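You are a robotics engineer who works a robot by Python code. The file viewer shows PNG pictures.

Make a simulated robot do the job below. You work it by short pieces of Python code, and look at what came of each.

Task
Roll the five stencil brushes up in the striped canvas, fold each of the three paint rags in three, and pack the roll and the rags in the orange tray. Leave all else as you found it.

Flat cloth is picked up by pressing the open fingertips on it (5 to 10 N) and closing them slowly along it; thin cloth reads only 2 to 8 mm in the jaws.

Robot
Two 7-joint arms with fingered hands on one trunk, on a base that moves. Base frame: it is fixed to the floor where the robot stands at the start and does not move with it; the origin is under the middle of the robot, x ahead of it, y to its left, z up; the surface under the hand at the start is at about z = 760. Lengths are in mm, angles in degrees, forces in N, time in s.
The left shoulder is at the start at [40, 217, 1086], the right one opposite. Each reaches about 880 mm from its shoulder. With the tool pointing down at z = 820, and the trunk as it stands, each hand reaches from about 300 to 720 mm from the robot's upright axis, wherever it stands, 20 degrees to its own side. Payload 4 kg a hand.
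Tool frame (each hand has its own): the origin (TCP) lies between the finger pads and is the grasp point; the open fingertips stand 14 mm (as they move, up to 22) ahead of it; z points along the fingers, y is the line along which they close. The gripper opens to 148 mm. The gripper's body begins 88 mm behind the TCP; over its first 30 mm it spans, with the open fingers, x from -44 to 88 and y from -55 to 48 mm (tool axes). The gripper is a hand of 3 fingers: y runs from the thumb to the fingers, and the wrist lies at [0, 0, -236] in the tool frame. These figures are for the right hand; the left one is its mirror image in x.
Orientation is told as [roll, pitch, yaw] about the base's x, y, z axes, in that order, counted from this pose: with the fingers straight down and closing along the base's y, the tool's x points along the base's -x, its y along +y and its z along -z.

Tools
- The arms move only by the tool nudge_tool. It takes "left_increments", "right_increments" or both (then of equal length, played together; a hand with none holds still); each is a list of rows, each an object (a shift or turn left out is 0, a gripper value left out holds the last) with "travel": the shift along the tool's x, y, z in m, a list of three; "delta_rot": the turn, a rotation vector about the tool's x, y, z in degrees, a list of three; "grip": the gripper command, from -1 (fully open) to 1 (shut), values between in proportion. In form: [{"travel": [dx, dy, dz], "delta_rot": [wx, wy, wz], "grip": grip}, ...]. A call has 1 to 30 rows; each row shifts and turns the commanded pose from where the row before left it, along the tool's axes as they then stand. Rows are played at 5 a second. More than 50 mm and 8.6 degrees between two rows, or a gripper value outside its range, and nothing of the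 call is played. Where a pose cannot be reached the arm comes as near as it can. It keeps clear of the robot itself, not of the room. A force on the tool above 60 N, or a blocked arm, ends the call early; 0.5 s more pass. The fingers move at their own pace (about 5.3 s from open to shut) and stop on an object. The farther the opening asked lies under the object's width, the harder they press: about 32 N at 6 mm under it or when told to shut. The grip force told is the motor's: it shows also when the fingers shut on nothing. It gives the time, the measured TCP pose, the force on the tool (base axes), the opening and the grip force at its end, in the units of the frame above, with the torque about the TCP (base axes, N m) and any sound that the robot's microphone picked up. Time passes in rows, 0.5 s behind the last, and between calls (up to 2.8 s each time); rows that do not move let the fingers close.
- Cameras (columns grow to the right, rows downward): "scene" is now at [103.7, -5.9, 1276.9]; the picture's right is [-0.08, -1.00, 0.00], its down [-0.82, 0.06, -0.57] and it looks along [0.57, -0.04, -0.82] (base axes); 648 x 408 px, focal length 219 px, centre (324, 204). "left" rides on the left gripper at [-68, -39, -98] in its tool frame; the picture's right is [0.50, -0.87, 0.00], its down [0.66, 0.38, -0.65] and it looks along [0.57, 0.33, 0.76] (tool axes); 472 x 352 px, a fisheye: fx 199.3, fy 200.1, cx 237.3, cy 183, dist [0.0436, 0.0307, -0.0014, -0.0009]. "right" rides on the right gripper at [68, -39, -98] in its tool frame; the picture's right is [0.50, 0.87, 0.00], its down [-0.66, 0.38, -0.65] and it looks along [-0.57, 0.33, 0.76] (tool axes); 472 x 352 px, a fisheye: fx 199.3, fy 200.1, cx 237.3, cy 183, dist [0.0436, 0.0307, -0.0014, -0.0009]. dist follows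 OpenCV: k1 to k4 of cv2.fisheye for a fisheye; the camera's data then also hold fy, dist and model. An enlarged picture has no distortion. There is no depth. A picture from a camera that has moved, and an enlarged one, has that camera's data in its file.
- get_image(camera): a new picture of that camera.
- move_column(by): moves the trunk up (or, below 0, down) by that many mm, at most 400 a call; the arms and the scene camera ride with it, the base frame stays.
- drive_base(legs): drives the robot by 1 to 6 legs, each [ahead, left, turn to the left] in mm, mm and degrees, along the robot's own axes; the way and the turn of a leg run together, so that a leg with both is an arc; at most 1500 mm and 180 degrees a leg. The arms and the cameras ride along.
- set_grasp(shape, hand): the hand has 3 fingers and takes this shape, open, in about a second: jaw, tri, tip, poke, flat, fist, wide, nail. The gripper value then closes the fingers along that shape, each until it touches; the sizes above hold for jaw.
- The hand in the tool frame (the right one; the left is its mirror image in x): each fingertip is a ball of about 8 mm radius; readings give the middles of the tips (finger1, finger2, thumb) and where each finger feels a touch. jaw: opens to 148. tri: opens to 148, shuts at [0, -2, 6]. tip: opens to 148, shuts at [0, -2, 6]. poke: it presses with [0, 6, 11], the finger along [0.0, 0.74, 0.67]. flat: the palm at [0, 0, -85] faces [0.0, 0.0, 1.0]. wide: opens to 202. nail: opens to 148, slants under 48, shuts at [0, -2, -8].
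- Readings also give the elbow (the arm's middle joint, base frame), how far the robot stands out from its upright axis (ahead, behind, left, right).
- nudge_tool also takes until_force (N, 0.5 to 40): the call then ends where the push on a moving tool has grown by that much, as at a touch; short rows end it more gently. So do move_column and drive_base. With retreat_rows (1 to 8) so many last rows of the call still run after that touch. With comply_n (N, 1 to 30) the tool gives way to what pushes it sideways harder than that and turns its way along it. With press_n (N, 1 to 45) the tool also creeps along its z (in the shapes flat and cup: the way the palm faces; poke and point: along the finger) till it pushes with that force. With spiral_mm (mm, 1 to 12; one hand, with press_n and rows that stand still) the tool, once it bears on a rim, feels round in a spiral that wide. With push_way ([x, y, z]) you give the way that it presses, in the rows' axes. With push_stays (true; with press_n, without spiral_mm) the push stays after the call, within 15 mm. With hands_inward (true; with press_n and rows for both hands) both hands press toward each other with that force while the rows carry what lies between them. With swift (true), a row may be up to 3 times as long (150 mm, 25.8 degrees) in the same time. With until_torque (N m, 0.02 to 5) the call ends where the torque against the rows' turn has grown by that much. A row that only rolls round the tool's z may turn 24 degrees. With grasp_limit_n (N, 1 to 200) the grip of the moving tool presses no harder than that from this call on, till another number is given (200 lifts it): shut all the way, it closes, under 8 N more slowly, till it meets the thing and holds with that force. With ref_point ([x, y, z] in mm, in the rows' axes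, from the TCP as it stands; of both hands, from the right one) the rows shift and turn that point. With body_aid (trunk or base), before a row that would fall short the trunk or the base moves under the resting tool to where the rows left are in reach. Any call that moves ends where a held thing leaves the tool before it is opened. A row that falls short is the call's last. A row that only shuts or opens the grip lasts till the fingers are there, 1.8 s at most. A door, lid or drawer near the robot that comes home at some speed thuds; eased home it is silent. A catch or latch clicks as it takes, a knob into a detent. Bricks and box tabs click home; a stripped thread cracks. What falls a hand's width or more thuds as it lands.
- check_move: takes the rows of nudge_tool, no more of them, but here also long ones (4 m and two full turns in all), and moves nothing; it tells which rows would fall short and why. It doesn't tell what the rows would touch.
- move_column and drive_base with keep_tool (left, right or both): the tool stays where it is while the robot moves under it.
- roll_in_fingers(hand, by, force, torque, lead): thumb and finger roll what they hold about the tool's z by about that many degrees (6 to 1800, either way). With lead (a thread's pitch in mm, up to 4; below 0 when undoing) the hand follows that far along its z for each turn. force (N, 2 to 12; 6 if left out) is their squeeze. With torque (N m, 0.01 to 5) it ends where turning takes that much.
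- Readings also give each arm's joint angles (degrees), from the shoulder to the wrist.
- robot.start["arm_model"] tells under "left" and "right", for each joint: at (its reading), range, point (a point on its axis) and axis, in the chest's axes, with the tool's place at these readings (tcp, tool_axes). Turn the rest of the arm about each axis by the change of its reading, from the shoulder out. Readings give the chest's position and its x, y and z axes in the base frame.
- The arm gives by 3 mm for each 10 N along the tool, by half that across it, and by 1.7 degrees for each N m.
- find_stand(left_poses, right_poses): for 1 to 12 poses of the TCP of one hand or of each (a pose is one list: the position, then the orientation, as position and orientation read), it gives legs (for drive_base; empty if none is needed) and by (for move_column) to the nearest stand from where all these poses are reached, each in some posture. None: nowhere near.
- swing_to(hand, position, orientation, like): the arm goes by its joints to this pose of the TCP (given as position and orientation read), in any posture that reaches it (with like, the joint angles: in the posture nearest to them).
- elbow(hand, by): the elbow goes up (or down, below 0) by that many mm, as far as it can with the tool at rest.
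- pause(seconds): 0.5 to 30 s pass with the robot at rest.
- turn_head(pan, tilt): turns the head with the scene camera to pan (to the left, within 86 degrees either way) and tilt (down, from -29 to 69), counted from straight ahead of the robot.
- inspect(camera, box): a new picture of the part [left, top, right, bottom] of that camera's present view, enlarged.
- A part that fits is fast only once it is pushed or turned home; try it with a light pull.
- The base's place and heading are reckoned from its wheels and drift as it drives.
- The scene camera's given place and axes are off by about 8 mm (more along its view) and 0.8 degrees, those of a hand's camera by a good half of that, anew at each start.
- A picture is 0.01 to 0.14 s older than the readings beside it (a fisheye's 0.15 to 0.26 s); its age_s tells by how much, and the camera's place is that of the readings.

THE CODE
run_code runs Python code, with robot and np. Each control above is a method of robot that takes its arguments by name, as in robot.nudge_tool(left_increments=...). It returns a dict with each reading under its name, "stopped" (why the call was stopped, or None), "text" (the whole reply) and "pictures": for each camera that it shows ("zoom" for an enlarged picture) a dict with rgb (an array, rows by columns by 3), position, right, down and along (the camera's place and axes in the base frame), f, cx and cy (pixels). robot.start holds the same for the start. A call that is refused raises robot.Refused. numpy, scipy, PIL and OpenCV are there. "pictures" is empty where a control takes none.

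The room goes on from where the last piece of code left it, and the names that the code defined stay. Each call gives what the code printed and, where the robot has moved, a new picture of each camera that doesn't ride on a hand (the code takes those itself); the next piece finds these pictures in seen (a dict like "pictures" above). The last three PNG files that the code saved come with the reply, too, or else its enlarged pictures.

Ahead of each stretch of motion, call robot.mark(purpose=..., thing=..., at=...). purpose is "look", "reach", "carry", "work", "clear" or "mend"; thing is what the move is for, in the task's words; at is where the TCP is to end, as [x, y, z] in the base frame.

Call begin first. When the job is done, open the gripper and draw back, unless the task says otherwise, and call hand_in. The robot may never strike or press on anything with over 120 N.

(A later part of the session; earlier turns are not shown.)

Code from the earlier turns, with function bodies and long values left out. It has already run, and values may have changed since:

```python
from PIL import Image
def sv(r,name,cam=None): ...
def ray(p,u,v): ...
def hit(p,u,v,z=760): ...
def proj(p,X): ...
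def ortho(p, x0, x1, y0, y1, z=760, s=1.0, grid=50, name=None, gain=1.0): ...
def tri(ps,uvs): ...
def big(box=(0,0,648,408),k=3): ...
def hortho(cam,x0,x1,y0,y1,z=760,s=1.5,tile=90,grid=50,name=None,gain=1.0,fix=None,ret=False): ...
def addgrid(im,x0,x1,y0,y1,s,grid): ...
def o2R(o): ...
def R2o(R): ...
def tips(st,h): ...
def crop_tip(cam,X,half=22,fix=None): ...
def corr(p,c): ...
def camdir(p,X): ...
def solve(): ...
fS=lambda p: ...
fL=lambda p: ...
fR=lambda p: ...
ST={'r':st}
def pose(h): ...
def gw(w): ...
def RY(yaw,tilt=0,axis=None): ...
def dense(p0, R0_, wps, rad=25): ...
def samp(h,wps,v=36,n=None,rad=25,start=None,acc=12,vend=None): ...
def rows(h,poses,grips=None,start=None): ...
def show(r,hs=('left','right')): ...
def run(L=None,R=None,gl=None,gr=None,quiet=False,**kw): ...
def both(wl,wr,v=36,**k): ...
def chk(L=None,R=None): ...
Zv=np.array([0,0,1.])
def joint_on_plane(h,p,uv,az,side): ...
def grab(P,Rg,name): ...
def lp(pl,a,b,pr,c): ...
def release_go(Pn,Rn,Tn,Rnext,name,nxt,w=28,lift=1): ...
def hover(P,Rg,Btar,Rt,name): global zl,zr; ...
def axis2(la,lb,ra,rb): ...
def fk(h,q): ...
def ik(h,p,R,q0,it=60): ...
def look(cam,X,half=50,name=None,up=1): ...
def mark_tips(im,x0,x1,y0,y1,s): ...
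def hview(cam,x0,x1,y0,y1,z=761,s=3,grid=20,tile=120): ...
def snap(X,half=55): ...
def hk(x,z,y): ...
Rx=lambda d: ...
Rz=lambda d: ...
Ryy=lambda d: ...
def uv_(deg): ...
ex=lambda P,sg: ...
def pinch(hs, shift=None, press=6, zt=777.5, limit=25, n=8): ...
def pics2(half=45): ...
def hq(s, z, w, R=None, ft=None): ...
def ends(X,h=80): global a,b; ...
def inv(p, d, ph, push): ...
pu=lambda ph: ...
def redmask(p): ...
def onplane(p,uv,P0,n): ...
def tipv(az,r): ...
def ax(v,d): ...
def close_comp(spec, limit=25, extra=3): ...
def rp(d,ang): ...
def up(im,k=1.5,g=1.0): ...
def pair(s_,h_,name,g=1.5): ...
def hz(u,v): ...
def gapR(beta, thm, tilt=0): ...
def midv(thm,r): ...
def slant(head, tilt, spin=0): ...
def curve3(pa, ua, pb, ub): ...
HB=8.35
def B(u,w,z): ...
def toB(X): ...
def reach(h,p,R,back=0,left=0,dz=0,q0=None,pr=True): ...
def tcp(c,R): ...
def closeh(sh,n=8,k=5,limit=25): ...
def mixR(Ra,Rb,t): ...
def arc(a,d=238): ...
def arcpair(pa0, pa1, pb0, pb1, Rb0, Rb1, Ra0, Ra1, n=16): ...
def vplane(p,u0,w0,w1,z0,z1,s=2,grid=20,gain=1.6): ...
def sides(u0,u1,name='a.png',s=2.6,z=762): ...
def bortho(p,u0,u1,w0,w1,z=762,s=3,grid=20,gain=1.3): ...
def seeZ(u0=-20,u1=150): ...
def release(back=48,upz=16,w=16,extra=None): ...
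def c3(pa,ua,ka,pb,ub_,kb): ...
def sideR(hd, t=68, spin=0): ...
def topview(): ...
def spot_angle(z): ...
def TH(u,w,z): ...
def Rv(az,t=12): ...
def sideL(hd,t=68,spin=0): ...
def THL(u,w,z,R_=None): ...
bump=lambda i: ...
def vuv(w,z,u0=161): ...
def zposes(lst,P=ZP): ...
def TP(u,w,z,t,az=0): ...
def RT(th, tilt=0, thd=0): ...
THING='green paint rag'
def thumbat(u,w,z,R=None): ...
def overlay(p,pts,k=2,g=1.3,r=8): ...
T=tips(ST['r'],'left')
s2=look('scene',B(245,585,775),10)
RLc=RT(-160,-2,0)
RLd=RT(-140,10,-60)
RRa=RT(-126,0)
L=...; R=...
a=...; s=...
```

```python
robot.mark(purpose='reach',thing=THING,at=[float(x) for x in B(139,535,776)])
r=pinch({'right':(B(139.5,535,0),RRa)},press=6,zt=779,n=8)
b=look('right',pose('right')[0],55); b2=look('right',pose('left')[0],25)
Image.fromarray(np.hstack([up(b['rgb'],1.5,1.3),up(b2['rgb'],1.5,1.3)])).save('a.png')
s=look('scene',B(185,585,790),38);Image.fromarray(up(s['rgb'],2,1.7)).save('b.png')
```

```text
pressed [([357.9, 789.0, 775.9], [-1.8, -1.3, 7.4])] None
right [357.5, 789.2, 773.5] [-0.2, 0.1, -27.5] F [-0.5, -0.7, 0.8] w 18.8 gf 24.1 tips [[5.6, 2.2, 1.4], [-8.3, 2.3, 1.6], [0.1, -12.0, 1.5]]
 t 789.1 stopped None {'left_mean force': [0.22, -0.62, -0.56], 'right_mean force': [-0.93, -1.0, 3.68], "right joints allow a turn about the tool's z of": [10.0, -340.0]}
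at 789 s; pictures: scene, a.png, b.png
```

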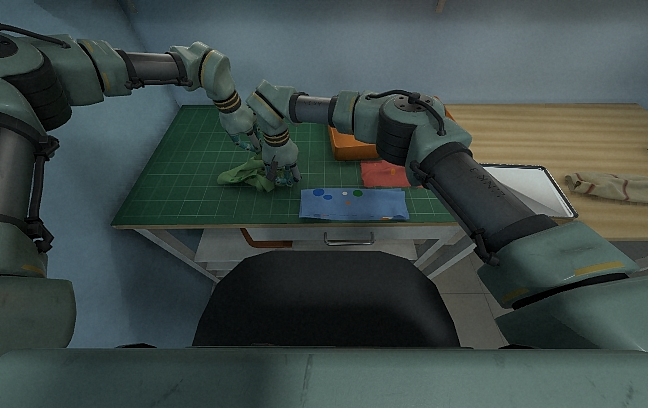

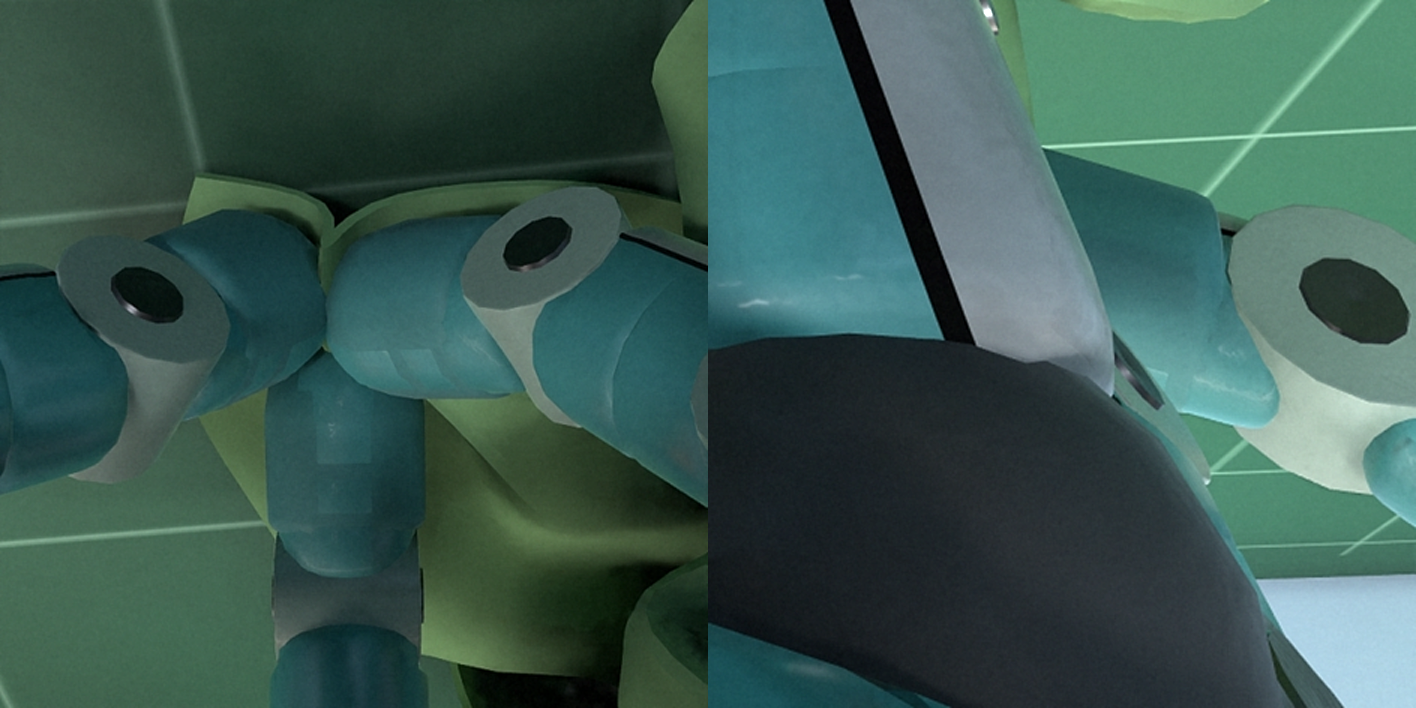

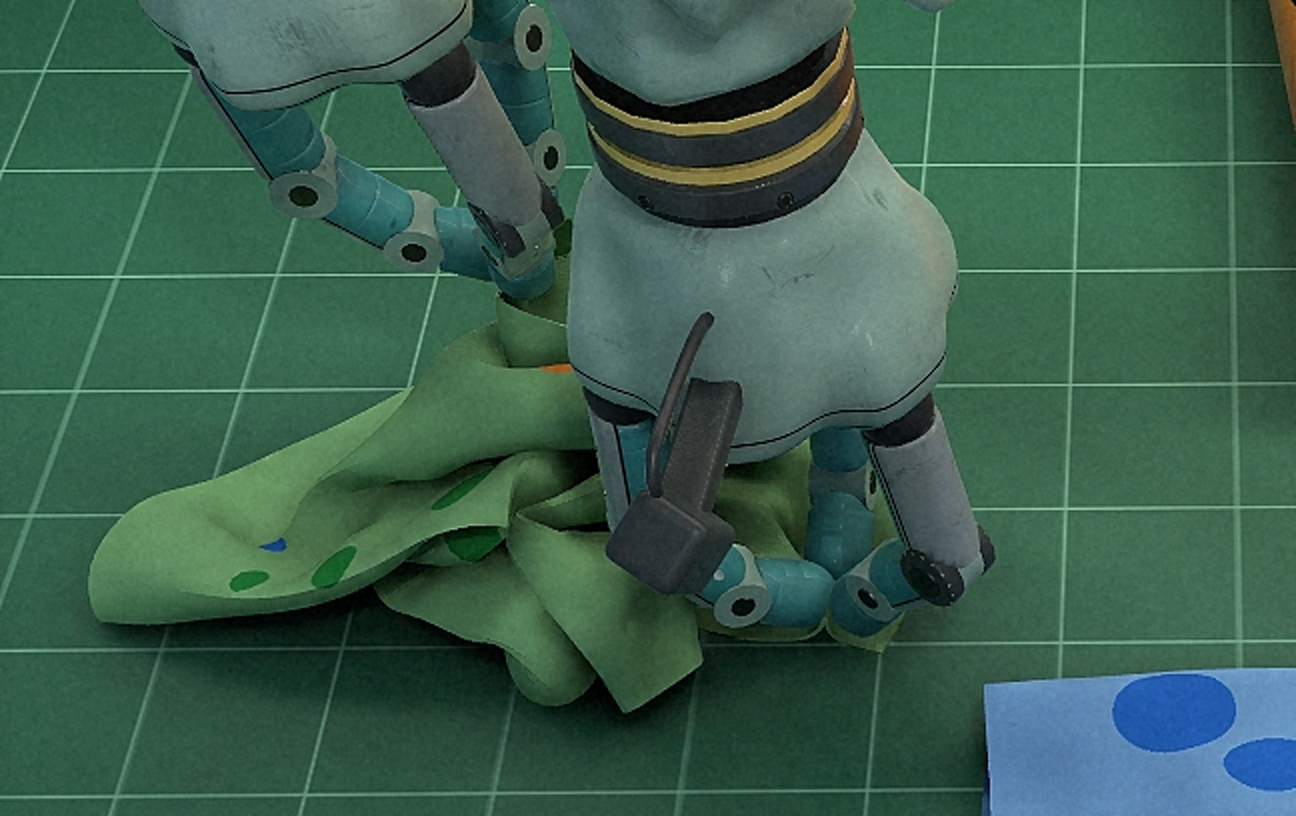

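```python
robot.mark(purpose='work',thing=THING,at=[float(x) for x in B(150,610,1100)])
pl,Rl0=pose('left'); pr,Rr0=pose('right')
L,R=both([(B(222,632,840),RT(-130,10,-50)),(B(195,645,905),RT(-90,12,-30))],[(B(140,533,815),RT(-120,3,40)),(B(145,512,905),RT(-85,10,30))],v=18,acc=6); print(len(L))
if 'every row' in chk(L,R):
    r=run(L,R); print(r['stands out'])
    a=look('left',pose('left')[0],70); b=look('right',pose('right')[0],70)
    Image.fromarray(np.hstack([up(a['rgb'],1.5,1.3),up(b['rgb'],1.5,1.3)])).save('a.png')
    s=look('scene',B(170,590,840),55);Image.fromarray(up(s['rgb'],2,1.7)).save('b.png')
```

```text
17
every row is in reach
left fingertips at the last pose, as now bent (base frame): [[404.0, 912.0, 899.0], [395.0, 908.0, 901.0], [398.0, 899.0, 900.0]]
right fingertips at the last pose, as now bent (base frame): [[359.0, 767.0, 901.0], [372.0, 771.0, 903.0], [368.0, 755.0, 901.0]]
left [396.5, 905.3, 904.8] [-5.9, -10.1, 8.6] F [0.0, -1.0, -1.0] w 0.0 gf 24.8 tips [[-7.4, 6.6, 6.1], [2.1, 4.1, 2.2], [0.4, -4.2, 5.7]]
right [365.4, 766.0, 904.0] [4.3, -9.4, 12.6] F [-1.5, -0.7, -0.5] w 18.4 gf 24.6 tips [[5.6, 2.2, 1.4], [-8.3, 2.0, 2.4], [0.1, -12.0, 1.5]]
 t 793.0 stopped None {"left joints allow a turn about the tool's z of": [100.0, -240.0], "right joints allow a turn about the tool's z of": [60.0, -310.0]}
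[650.0, 280.0, 500.0, 280.0]
at 793 s; pictures: scene, a.png, b.png
```

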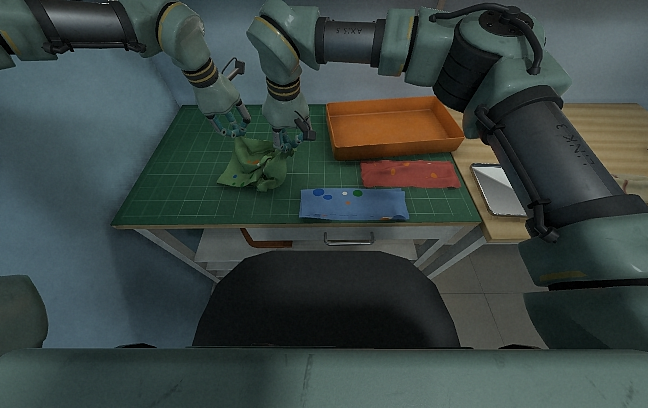

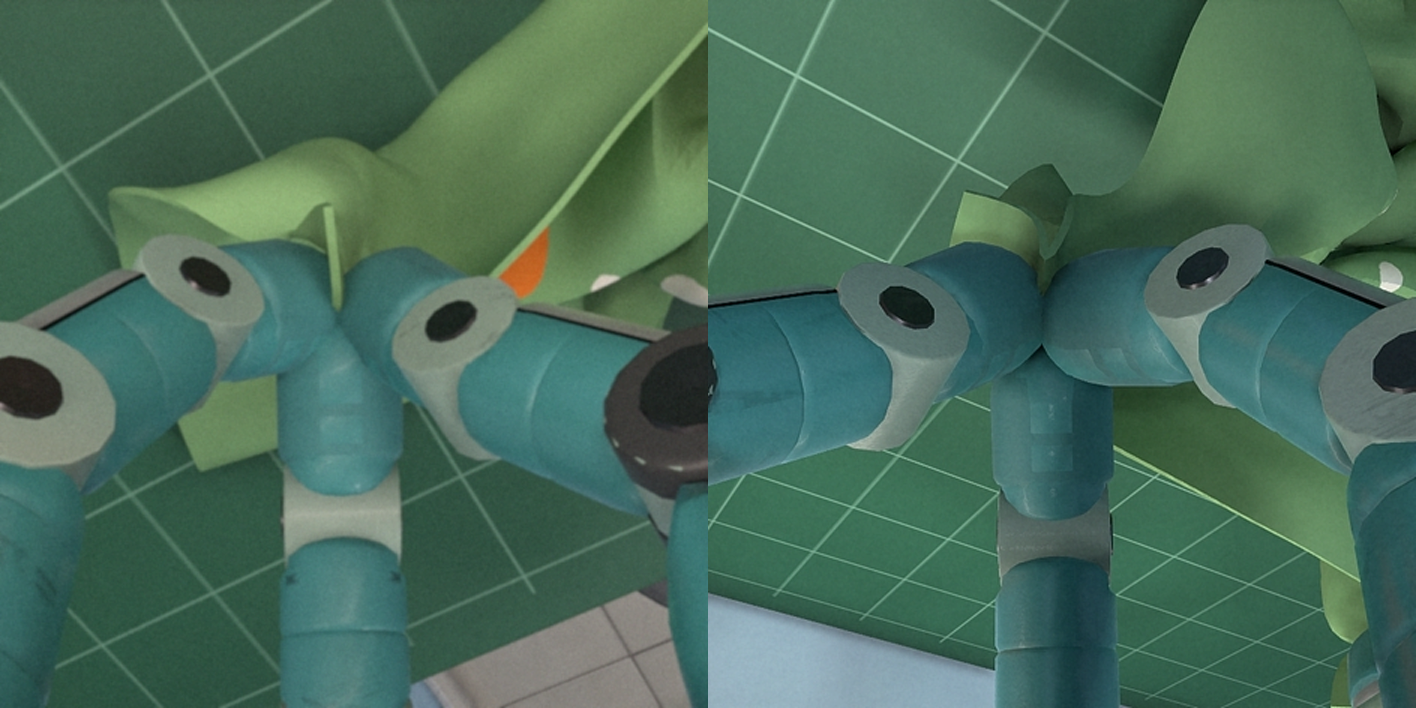

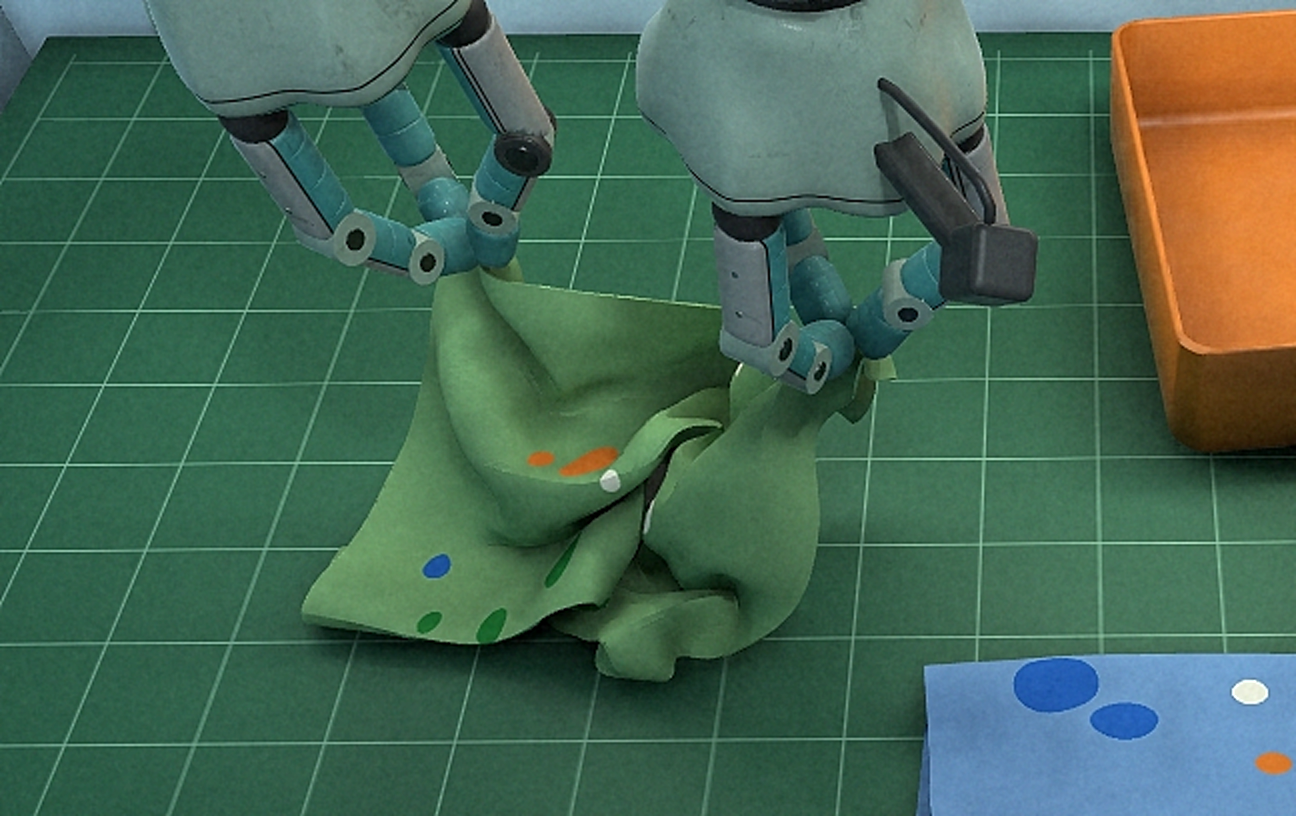

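```python
L,R=both([(B(165,628,1020),RT(-35,14,-12)),(B(150,612,1100),Rv(0,15))],[(B(148,478,1020),RT(-35,13,10)),(B(150,395,1100),Rv(0,15))],v=22,acc=6,rad=50); print(len(L))
if 'every row' in chk(L,R):
    r=run(L,R); print(r['stands out'])
    s=look('scene',B(150,500,960),95);Image.fromarray(up(s['rgb'],2,1.7)).save('b.png')
    a=look('left',pose('left')[0]-30*Zv,90); b=look('right',pose('right')[0]-30*Zv,90)
    Image.fromarray(np.hstack([up(a['rgb'],1.5,1.3),up(b['rgb'],1.5,1.3)])).save('a.png')
```

```text
25
every row is in reach
left fingertips at the last pose, as now bent (base frame): [[350.0, 872.0, 1092.0], [353.0, 863.0, 1096.0], [362.0, 866.0, 1096.0]]
right fingertips at the last pose, as now bent (base frame): [[387.0, 645.0, 1097.0], [385.0, 659.0, 1097.0], [400.0, 653.0, 1101.0]]
left [356.4, 866.0, 1099.7] [-15.1, 0.1, 98.3] F [0.2, -0.7, -1.7] w 1.2 gf 3.0 tips [[-9.5, 2.8, 6.1], [4.0, 5.7, 4.5], [0.2, -7.1, 5.8]]
right [388.1, 651.6, 1099.8] [-14.9, 0.2, 98.4] F [-0.5, -0.7, -0.5] w 16.8 gf 25.4 tips [[5.8, 3.4, 1.8], [-8.7, 1.5, 2.1], [-0.3, -11.4, 1.5]]
 t 799.5 stopped None {"left joints allow a turn about the tool's z of": [190.0, -150.0], "right joints allow a turn about the tool's z of": [170.0, -200.0]}
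[590.0, 280.0, 470.0, 340.0]
at 804 s; pictures: scene, b.png, a.png
```

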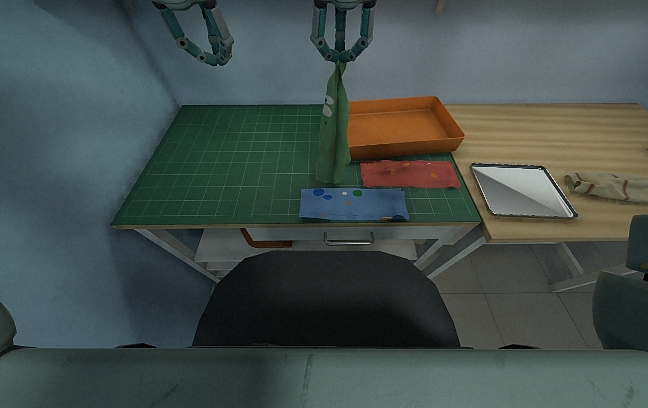

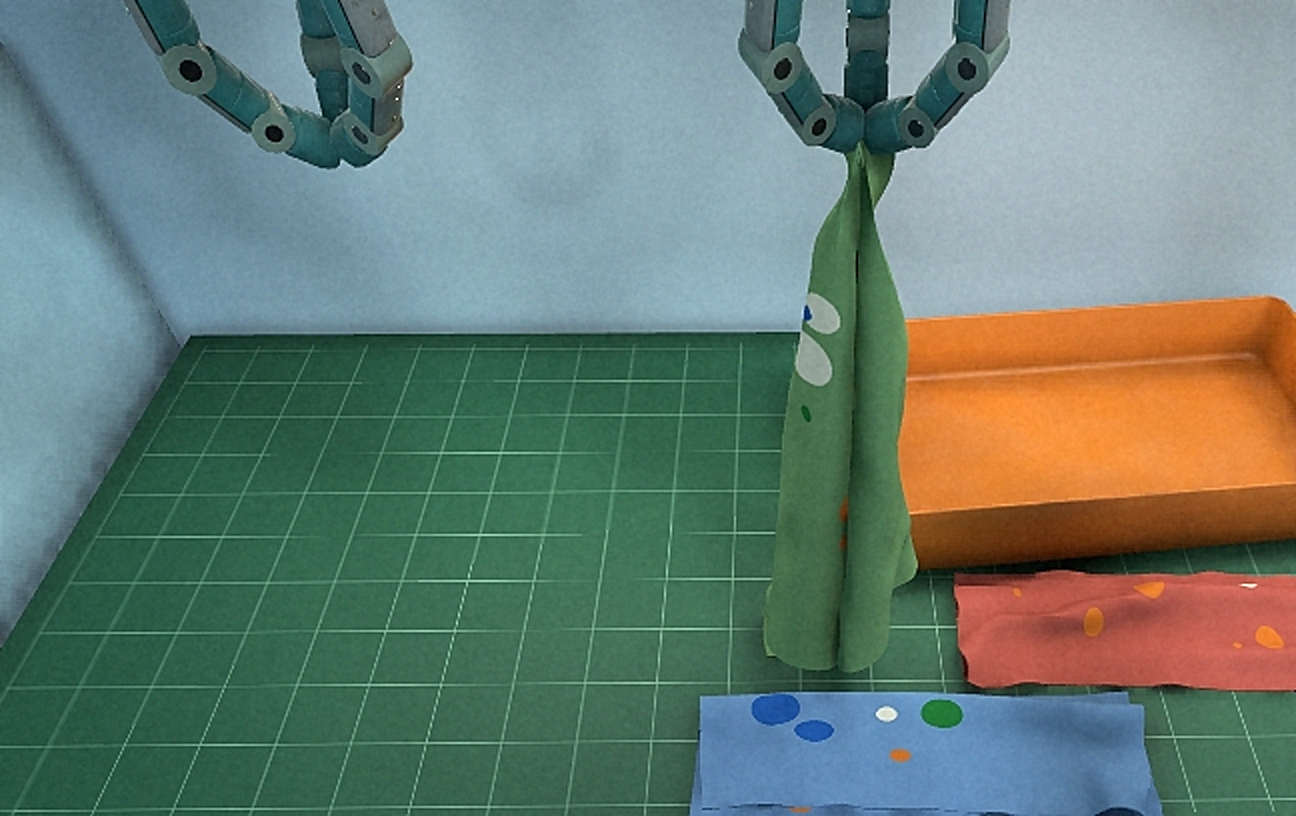

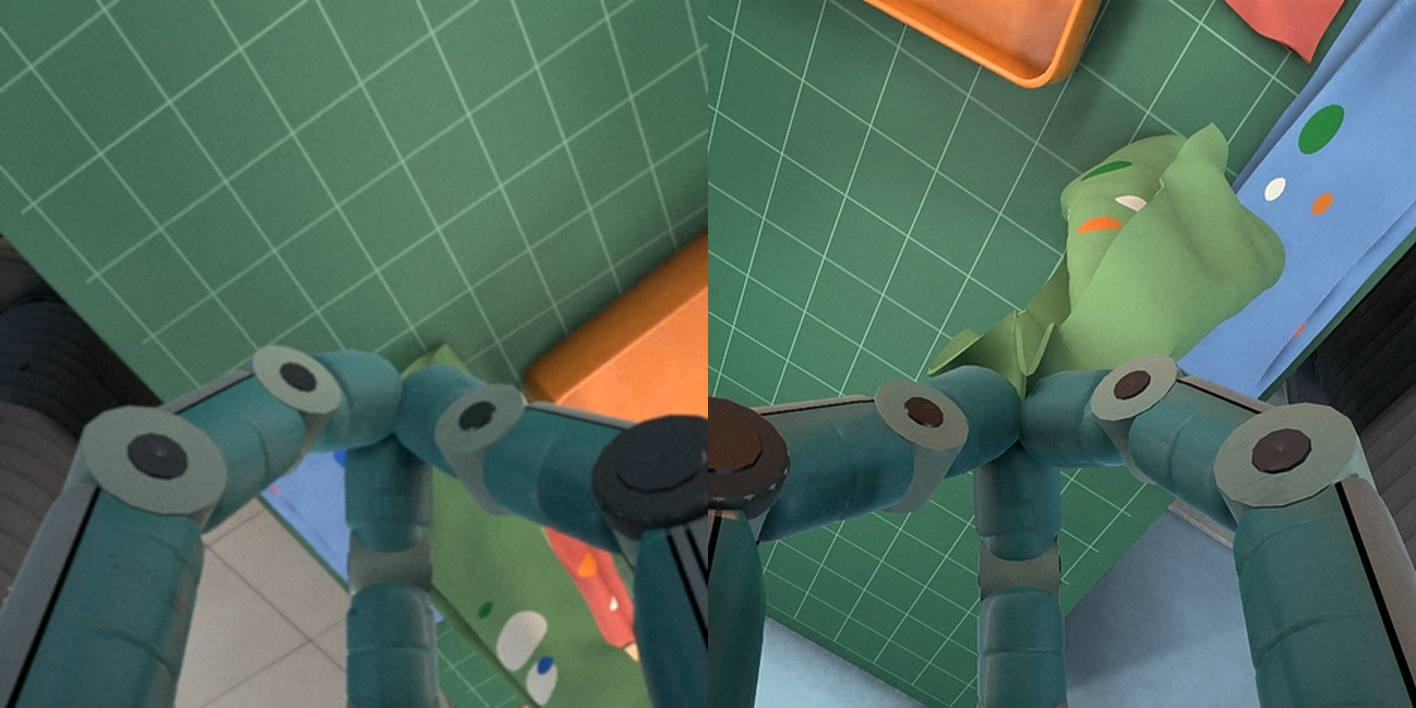

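```python
s=look('scene',B(150,400,850),45);Image.fromarray(up(s['rgb'],2,2.0)).save('b.png')
a=look('left',B(150,400,860),60); b=look('right',B(150,395,830),45)
Image.fromarray(up(a['rgb'],2,1.4)).save('a.png');Image.fromarray(up(b['rgb'],2,1.3)).save('c.png')
```

```text
at 805 s; pictures: b.png, a.png, c.png
```

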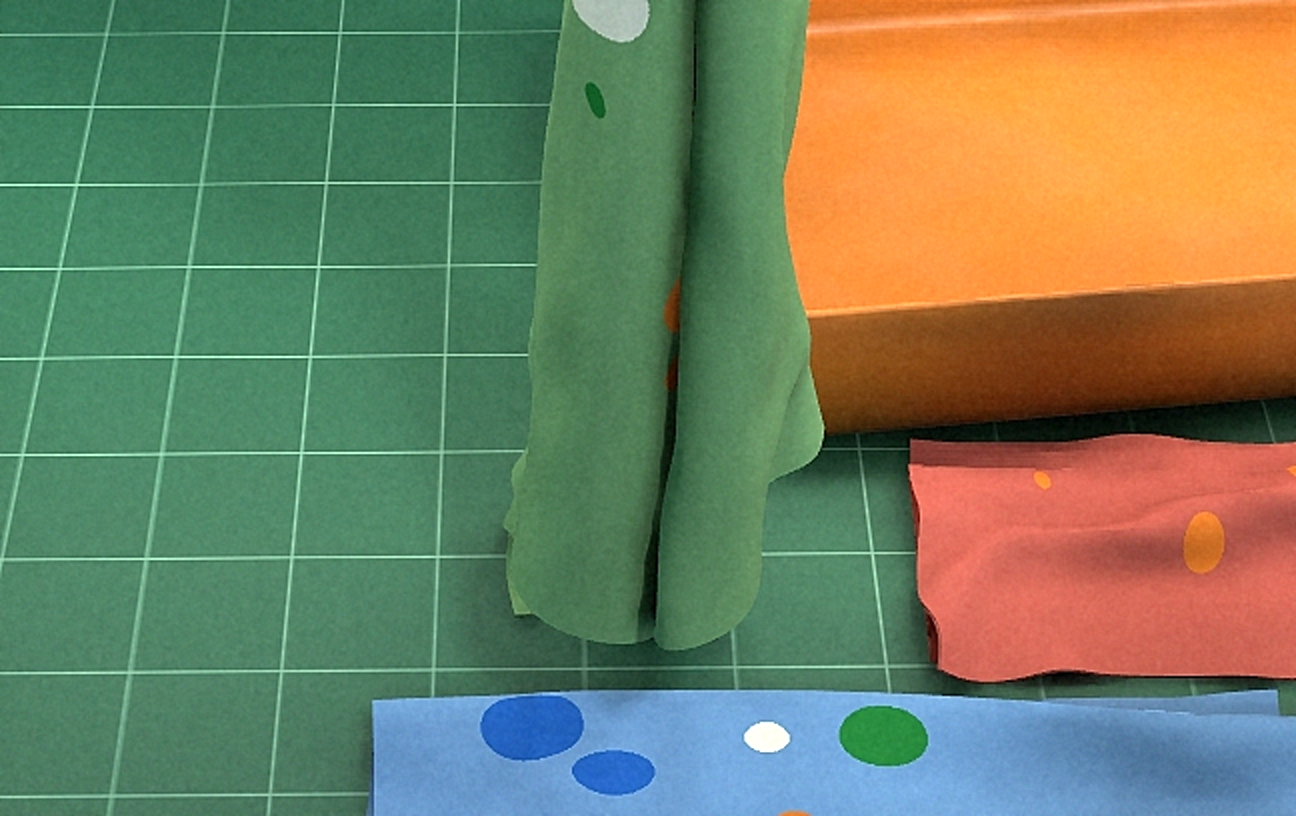

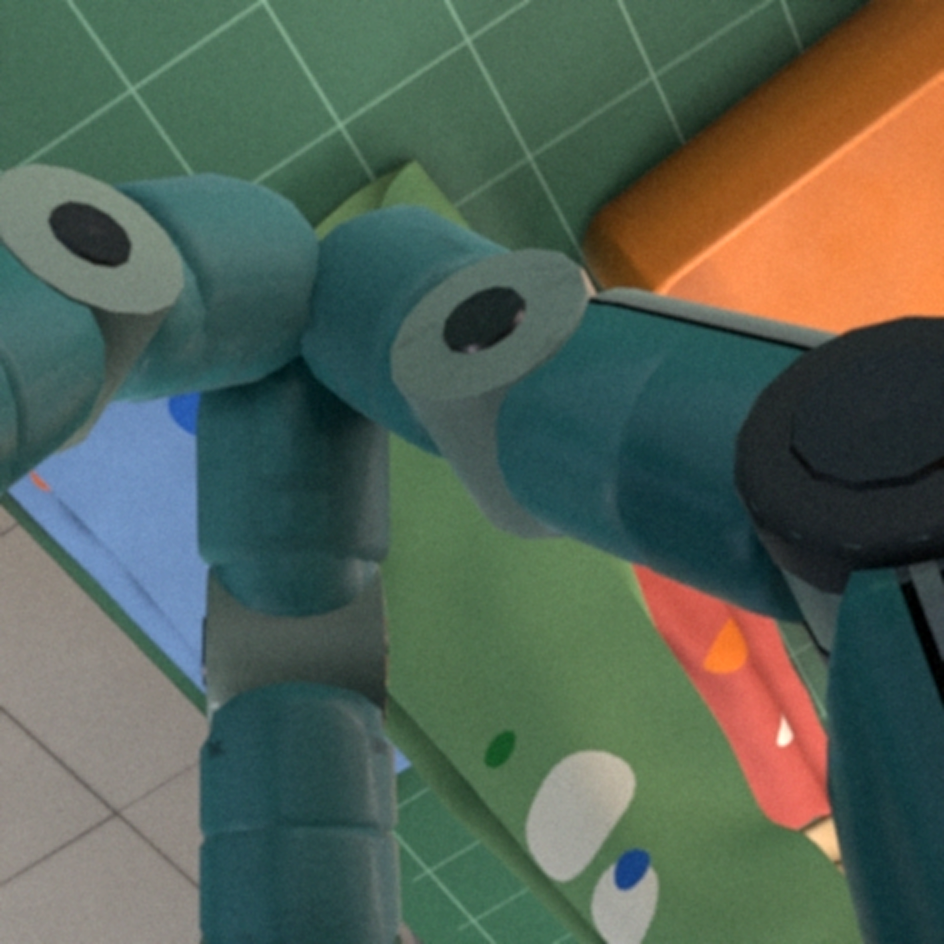

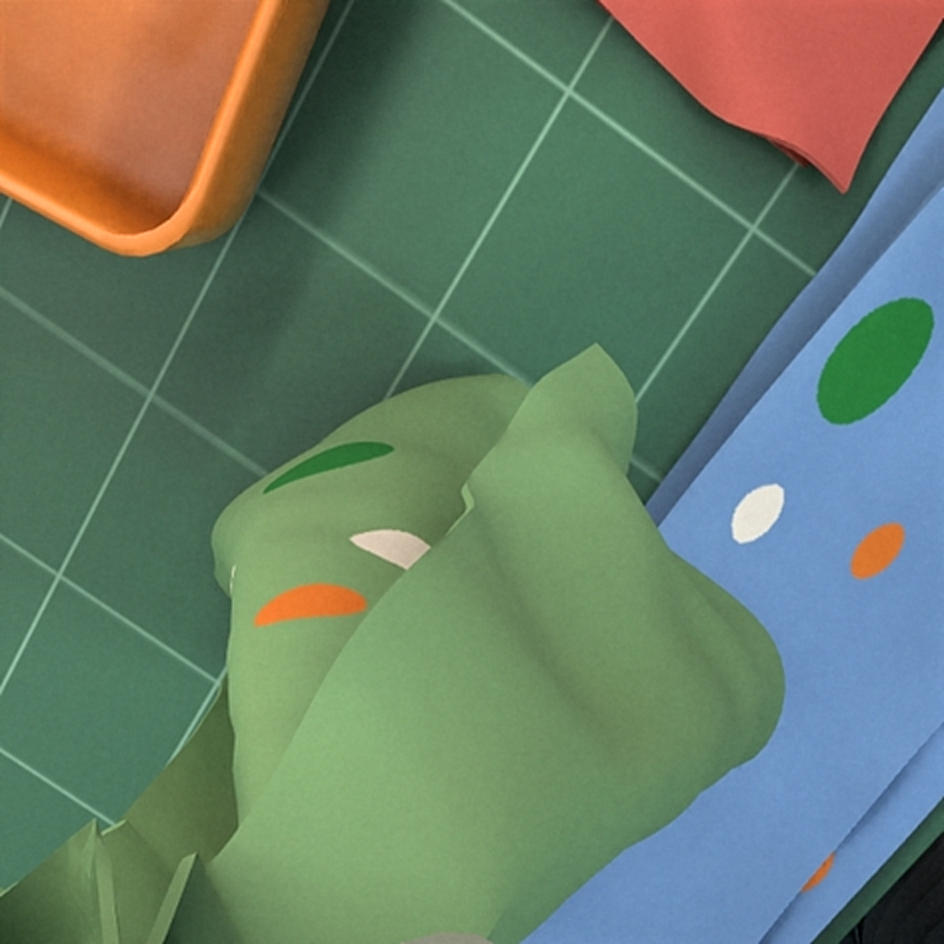

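```python
for hd,t in [(-90,68),(-70,68),(-55,65),(-70,55),(-40,60)]:
    R_=sideL(hd,t); print(hd,t)
    for d in (90,0):
        p=B(160,435,850)-d*R_[:,2]; reach('left',p,R_)
print(ST['r']['left_joint angles'],ST['r']['left_elbow'],toB(ST['r']['left_elbow']))
pts=[(597,345),(470,490)]
for q,q2 in [((597,345),(820,450)),((597,345),(812,462)),((470,490),(810,335))]:
    X,e=tri([b,s],[np.array(q)/2,np.array(q2)/2]); print(toB(X).round(),e)
for q2 in [(515,612),(505,525),(513,470)]:
    X,e=tri([a,s],[np.array((413,162))/2,np.array(q2)/2]); print(toB(X).round(),e)
```

```text
-90 68
left [160. 518. 884.] err 0.0 0.0 q [ 74.  46. -84.  82. -49.  62.  -9.] elbow(chest) [302. 457. -72.]
left [160. 435. 850.] err 0.0 0.0 q [ 68.  36. -80.  82. -56.  53.  -0.] elbow(chest) [ 327.  409. -109.]
-70 68
left [131. 513. 884.] err 0.0 0.0 q [ 75.  56. -91. 110. -61.  22.  33.] elbow(chest) [255. 503. -59.]
left [160. 435. 850.] err 0.0 0.0 q [ 73.  43. -93. 102. -74.  16.  48.] elbow(chest) [310. 443. -84.]
-55 65
left [113. 502. 888.] err 0.0 0.0 q [  55.   55.  -66.  126. -139.   40.  101.] elbow(chest) [ 235.  498. -122.]
left [160. 435. 850.] err 0.0 0.0 q [  99.   34. -131.  114.  -21.  -28.   40.] elbow(chest) [349. 402.  33.]
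-70 55
left [135. 504. 902.] err 0.0 0.0 q [  92.   52. -103.  111.  -81.   30.   59.] elbow(chest) [285. 485.   6.]
left [160. 435. 850.] err 0.0 0.0 q [ 80.  40. -95. 103. -98.  31.  70.] elbow(chest) [329. 429. -50.]
-40 60
left [100. 485. 895.] err 6.2 3.4 q [  50.   45.  -55.  135. -161.   74.  108.] elbow(chest) [ 258.  458. -161.]
left [160. 435. 850.] err 7.1 4.4 q [  53.   36.  -63.  118. -161.   63.  108.] elbow(chest) [ 293.  409. -175.]
[135.8, 32.7, -116.4, 92.1, -94.5, 97.5, 22.3] [70.0, 1027.0, 1308.0] [-110.16057235  812.61162206 1308.        ]
[145. 350. 841.] [array([ 0.4, -0.5]), array([-0.4, -0.1])]
[145. 351. 836.] [array([-1.2,  1.2]), array([0.9, 0.2])]
[148. 367. 887.] [array([ 23.3, -21.3]), array([-16.8,  -5.2])]
[187. 437. 728.] [array([-14.5,  -6.7]), array([ 11.5, -11.1])]
[190. 446. 762.] [array([-3.1, -1.5]), array([ 2.4, -2.3])]
[193. 448. 779.] [array([6.6, 3.6]), array([-5.5,  4.8])]
at 805 s; pictures: none, as the robot has not moved
```

```python
robot.mark(purpose='mend',thing=THING,at=[float(x) for x in B(160,515,895)])
RL=sideL(-92,66); RRh=RT(75,14,35)
L,R=both([(B(155,560,990),mixR(pose('left')[1],RL,0.55)),(B(160,512,897),RL)],[(B(165,378,1128),RRh)],v=30,acc=8,rad=60); print(len(L))
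if 'every row' in chk(L,R):
    r=run(L,R,gl=gw(34)); print(r['stands out'],toB(r['left_elbow']))
    s=look('scene',B(160,400,900),62);Image.fromarray(up(s['rgb'],2,2.0)).save('b.png')
    a=look('left',B(165,400,880),110); b=look('right',B(160,385,850),50)
    Image.fromarray(up(a['rgb'],2,1.4)).save('a.png');Image.fromarray(up(b['rgb'],2,1.3)).save('c.png')
```

```text
17
every row is in reach
left fingertips at the last pose, as now bent (base frame): [[378.0, 767.0, 887.0], [377.0, 763.0, 901.0], [389.0, 764.0, 895.0]]
right fingertips at the last pose, as now bent (base frame): [[411.0, 634.0, 1126.0], [398.0, 637.0, 1124.0], [407.0, 648.0, 1128.0]]
left [381.6, 770.0, 897.6] [-0.7, 65.9, 96.2] F [0.1, -1.3, -2.8] w 35.2 gf 0.1 tips [[-21.4, 13.3, 6.4], [20.8, 11.8, 4.5], [-0.7, -25.2, 6.5]]
right [405.4, 637.7, 1127.8] [-11.1, 9.0, 172.7] F [-0.7, -1.4, -0.4] w 16.6 gf 24.9 tips [[4.9, 3.1, 2.4], [-7.9, 0.5, 2.2], [-0.1, -10.5, 2.3]]
 t 808.4 stopped None {"left joints allow a turn about the tool's z of": [170.0, -220.0], "right joints allow a turn about the tool's z of": [250.0, -120.0]}
[630.0, 280.0, 530.0, 360.0] [ -72.29201119  877.80343194 1030.        ]
at 809 s; pictures: scene, b.png, a.png, c.png
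```

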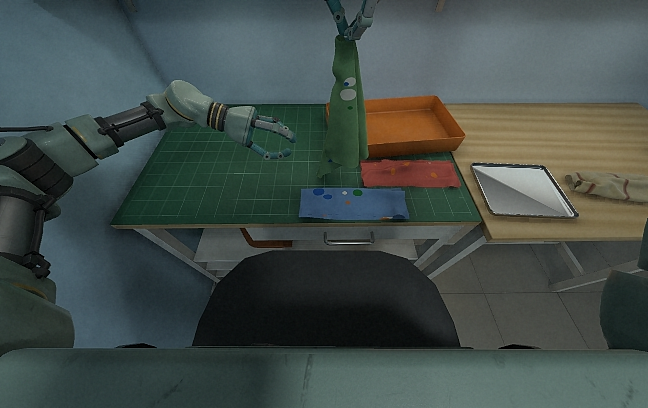

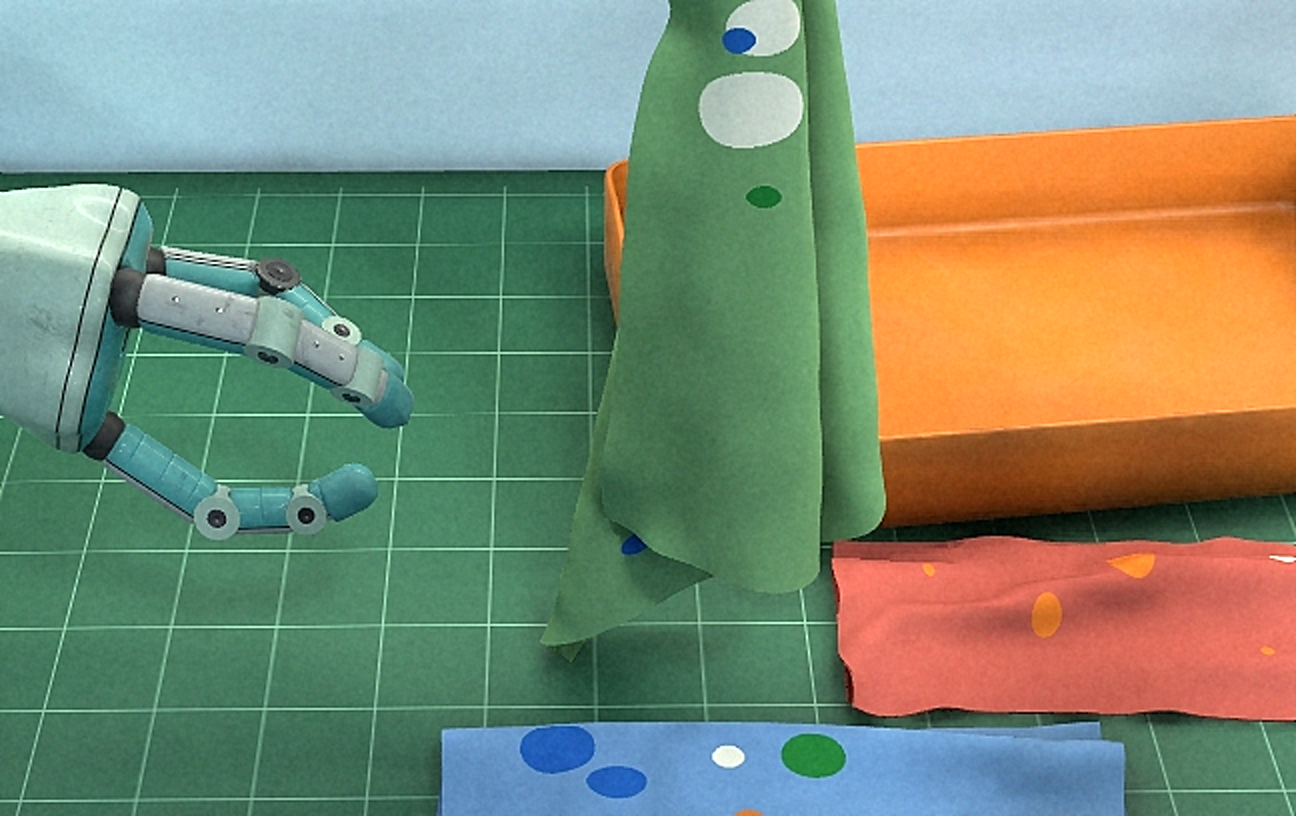

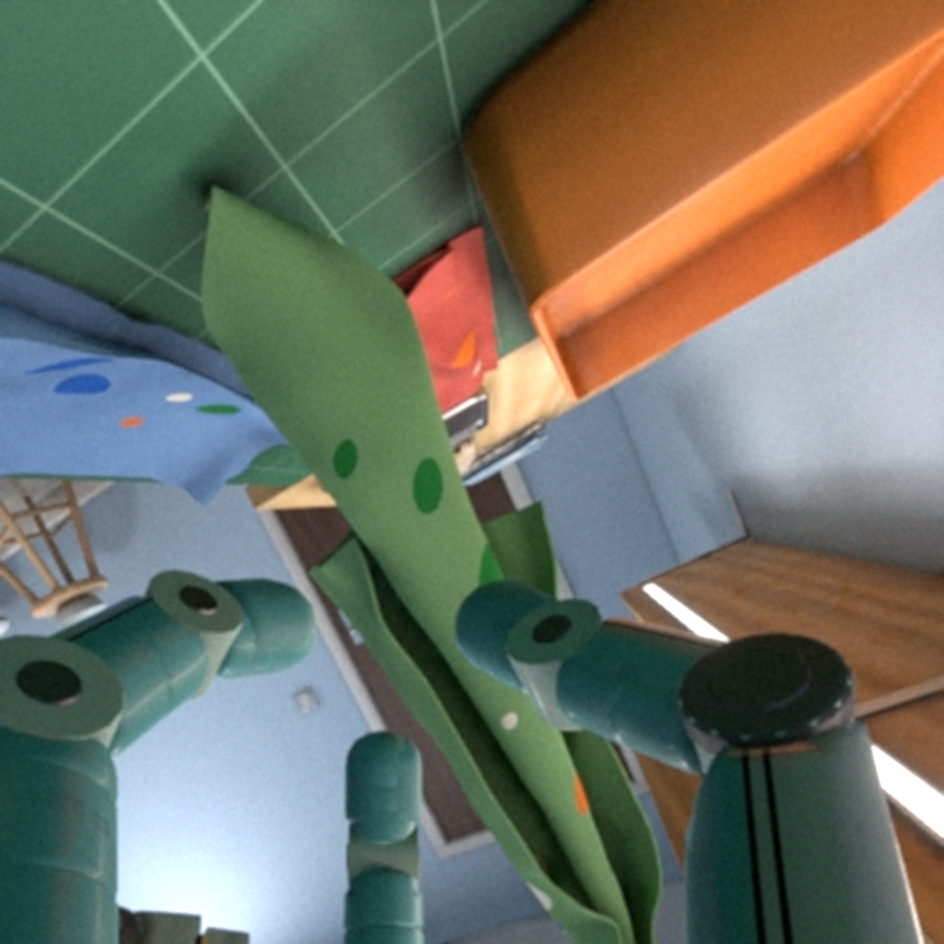

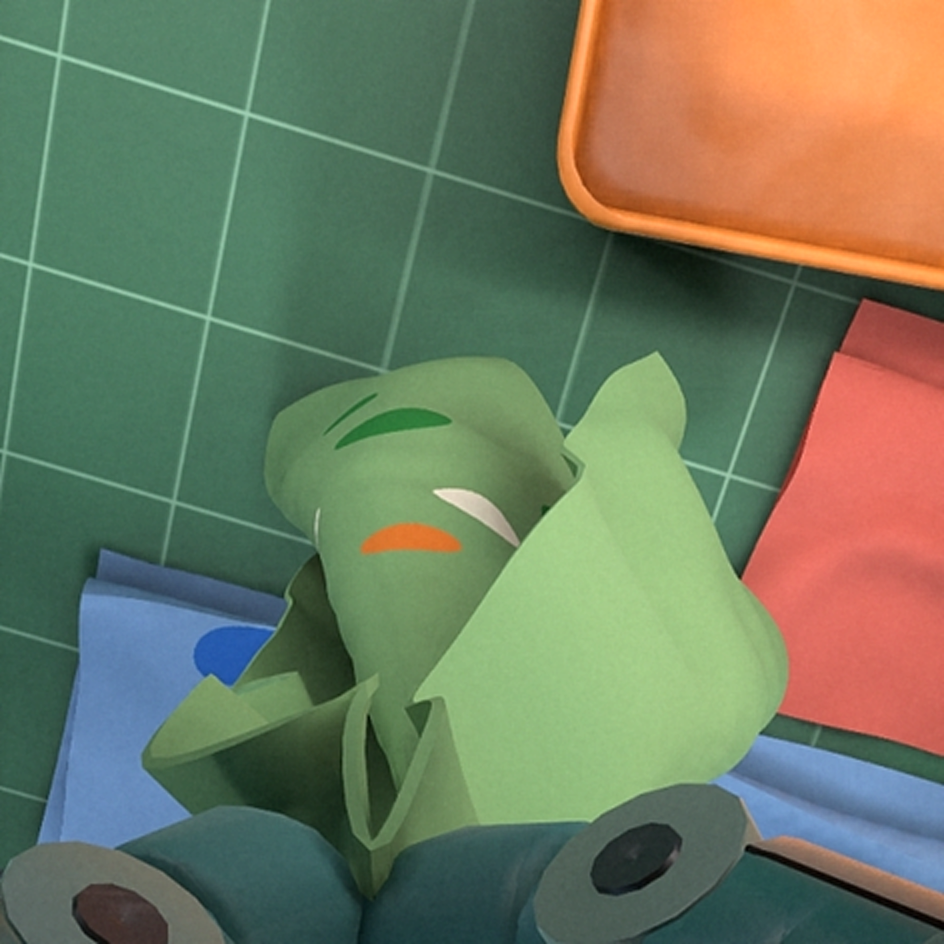

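```python
s=look('scene',B(145,410,895),30);Image.fromarray(up(s['rgb'],2,2.2)).save('b.png')
a=look('left',B(150,410,895),58); b=look('right',B(150,405,880),24)
Image.fromarray(up(a['rgb'],2,1.5)).save('a.png');Image.fromarray(up(b['rgb'],2,1.4)).save('c.png')
print(toB(a['position']),toB(b['position']),toB(s['position']))
```

```text
[201.36770184 630.06807513 874.81392918] [ 219.13082692  381.26792848 1243.75718162] [-282.03203838  424.99873737 1269.63405411]
at 809 s; pictures: b.png, a.png, c.png
```

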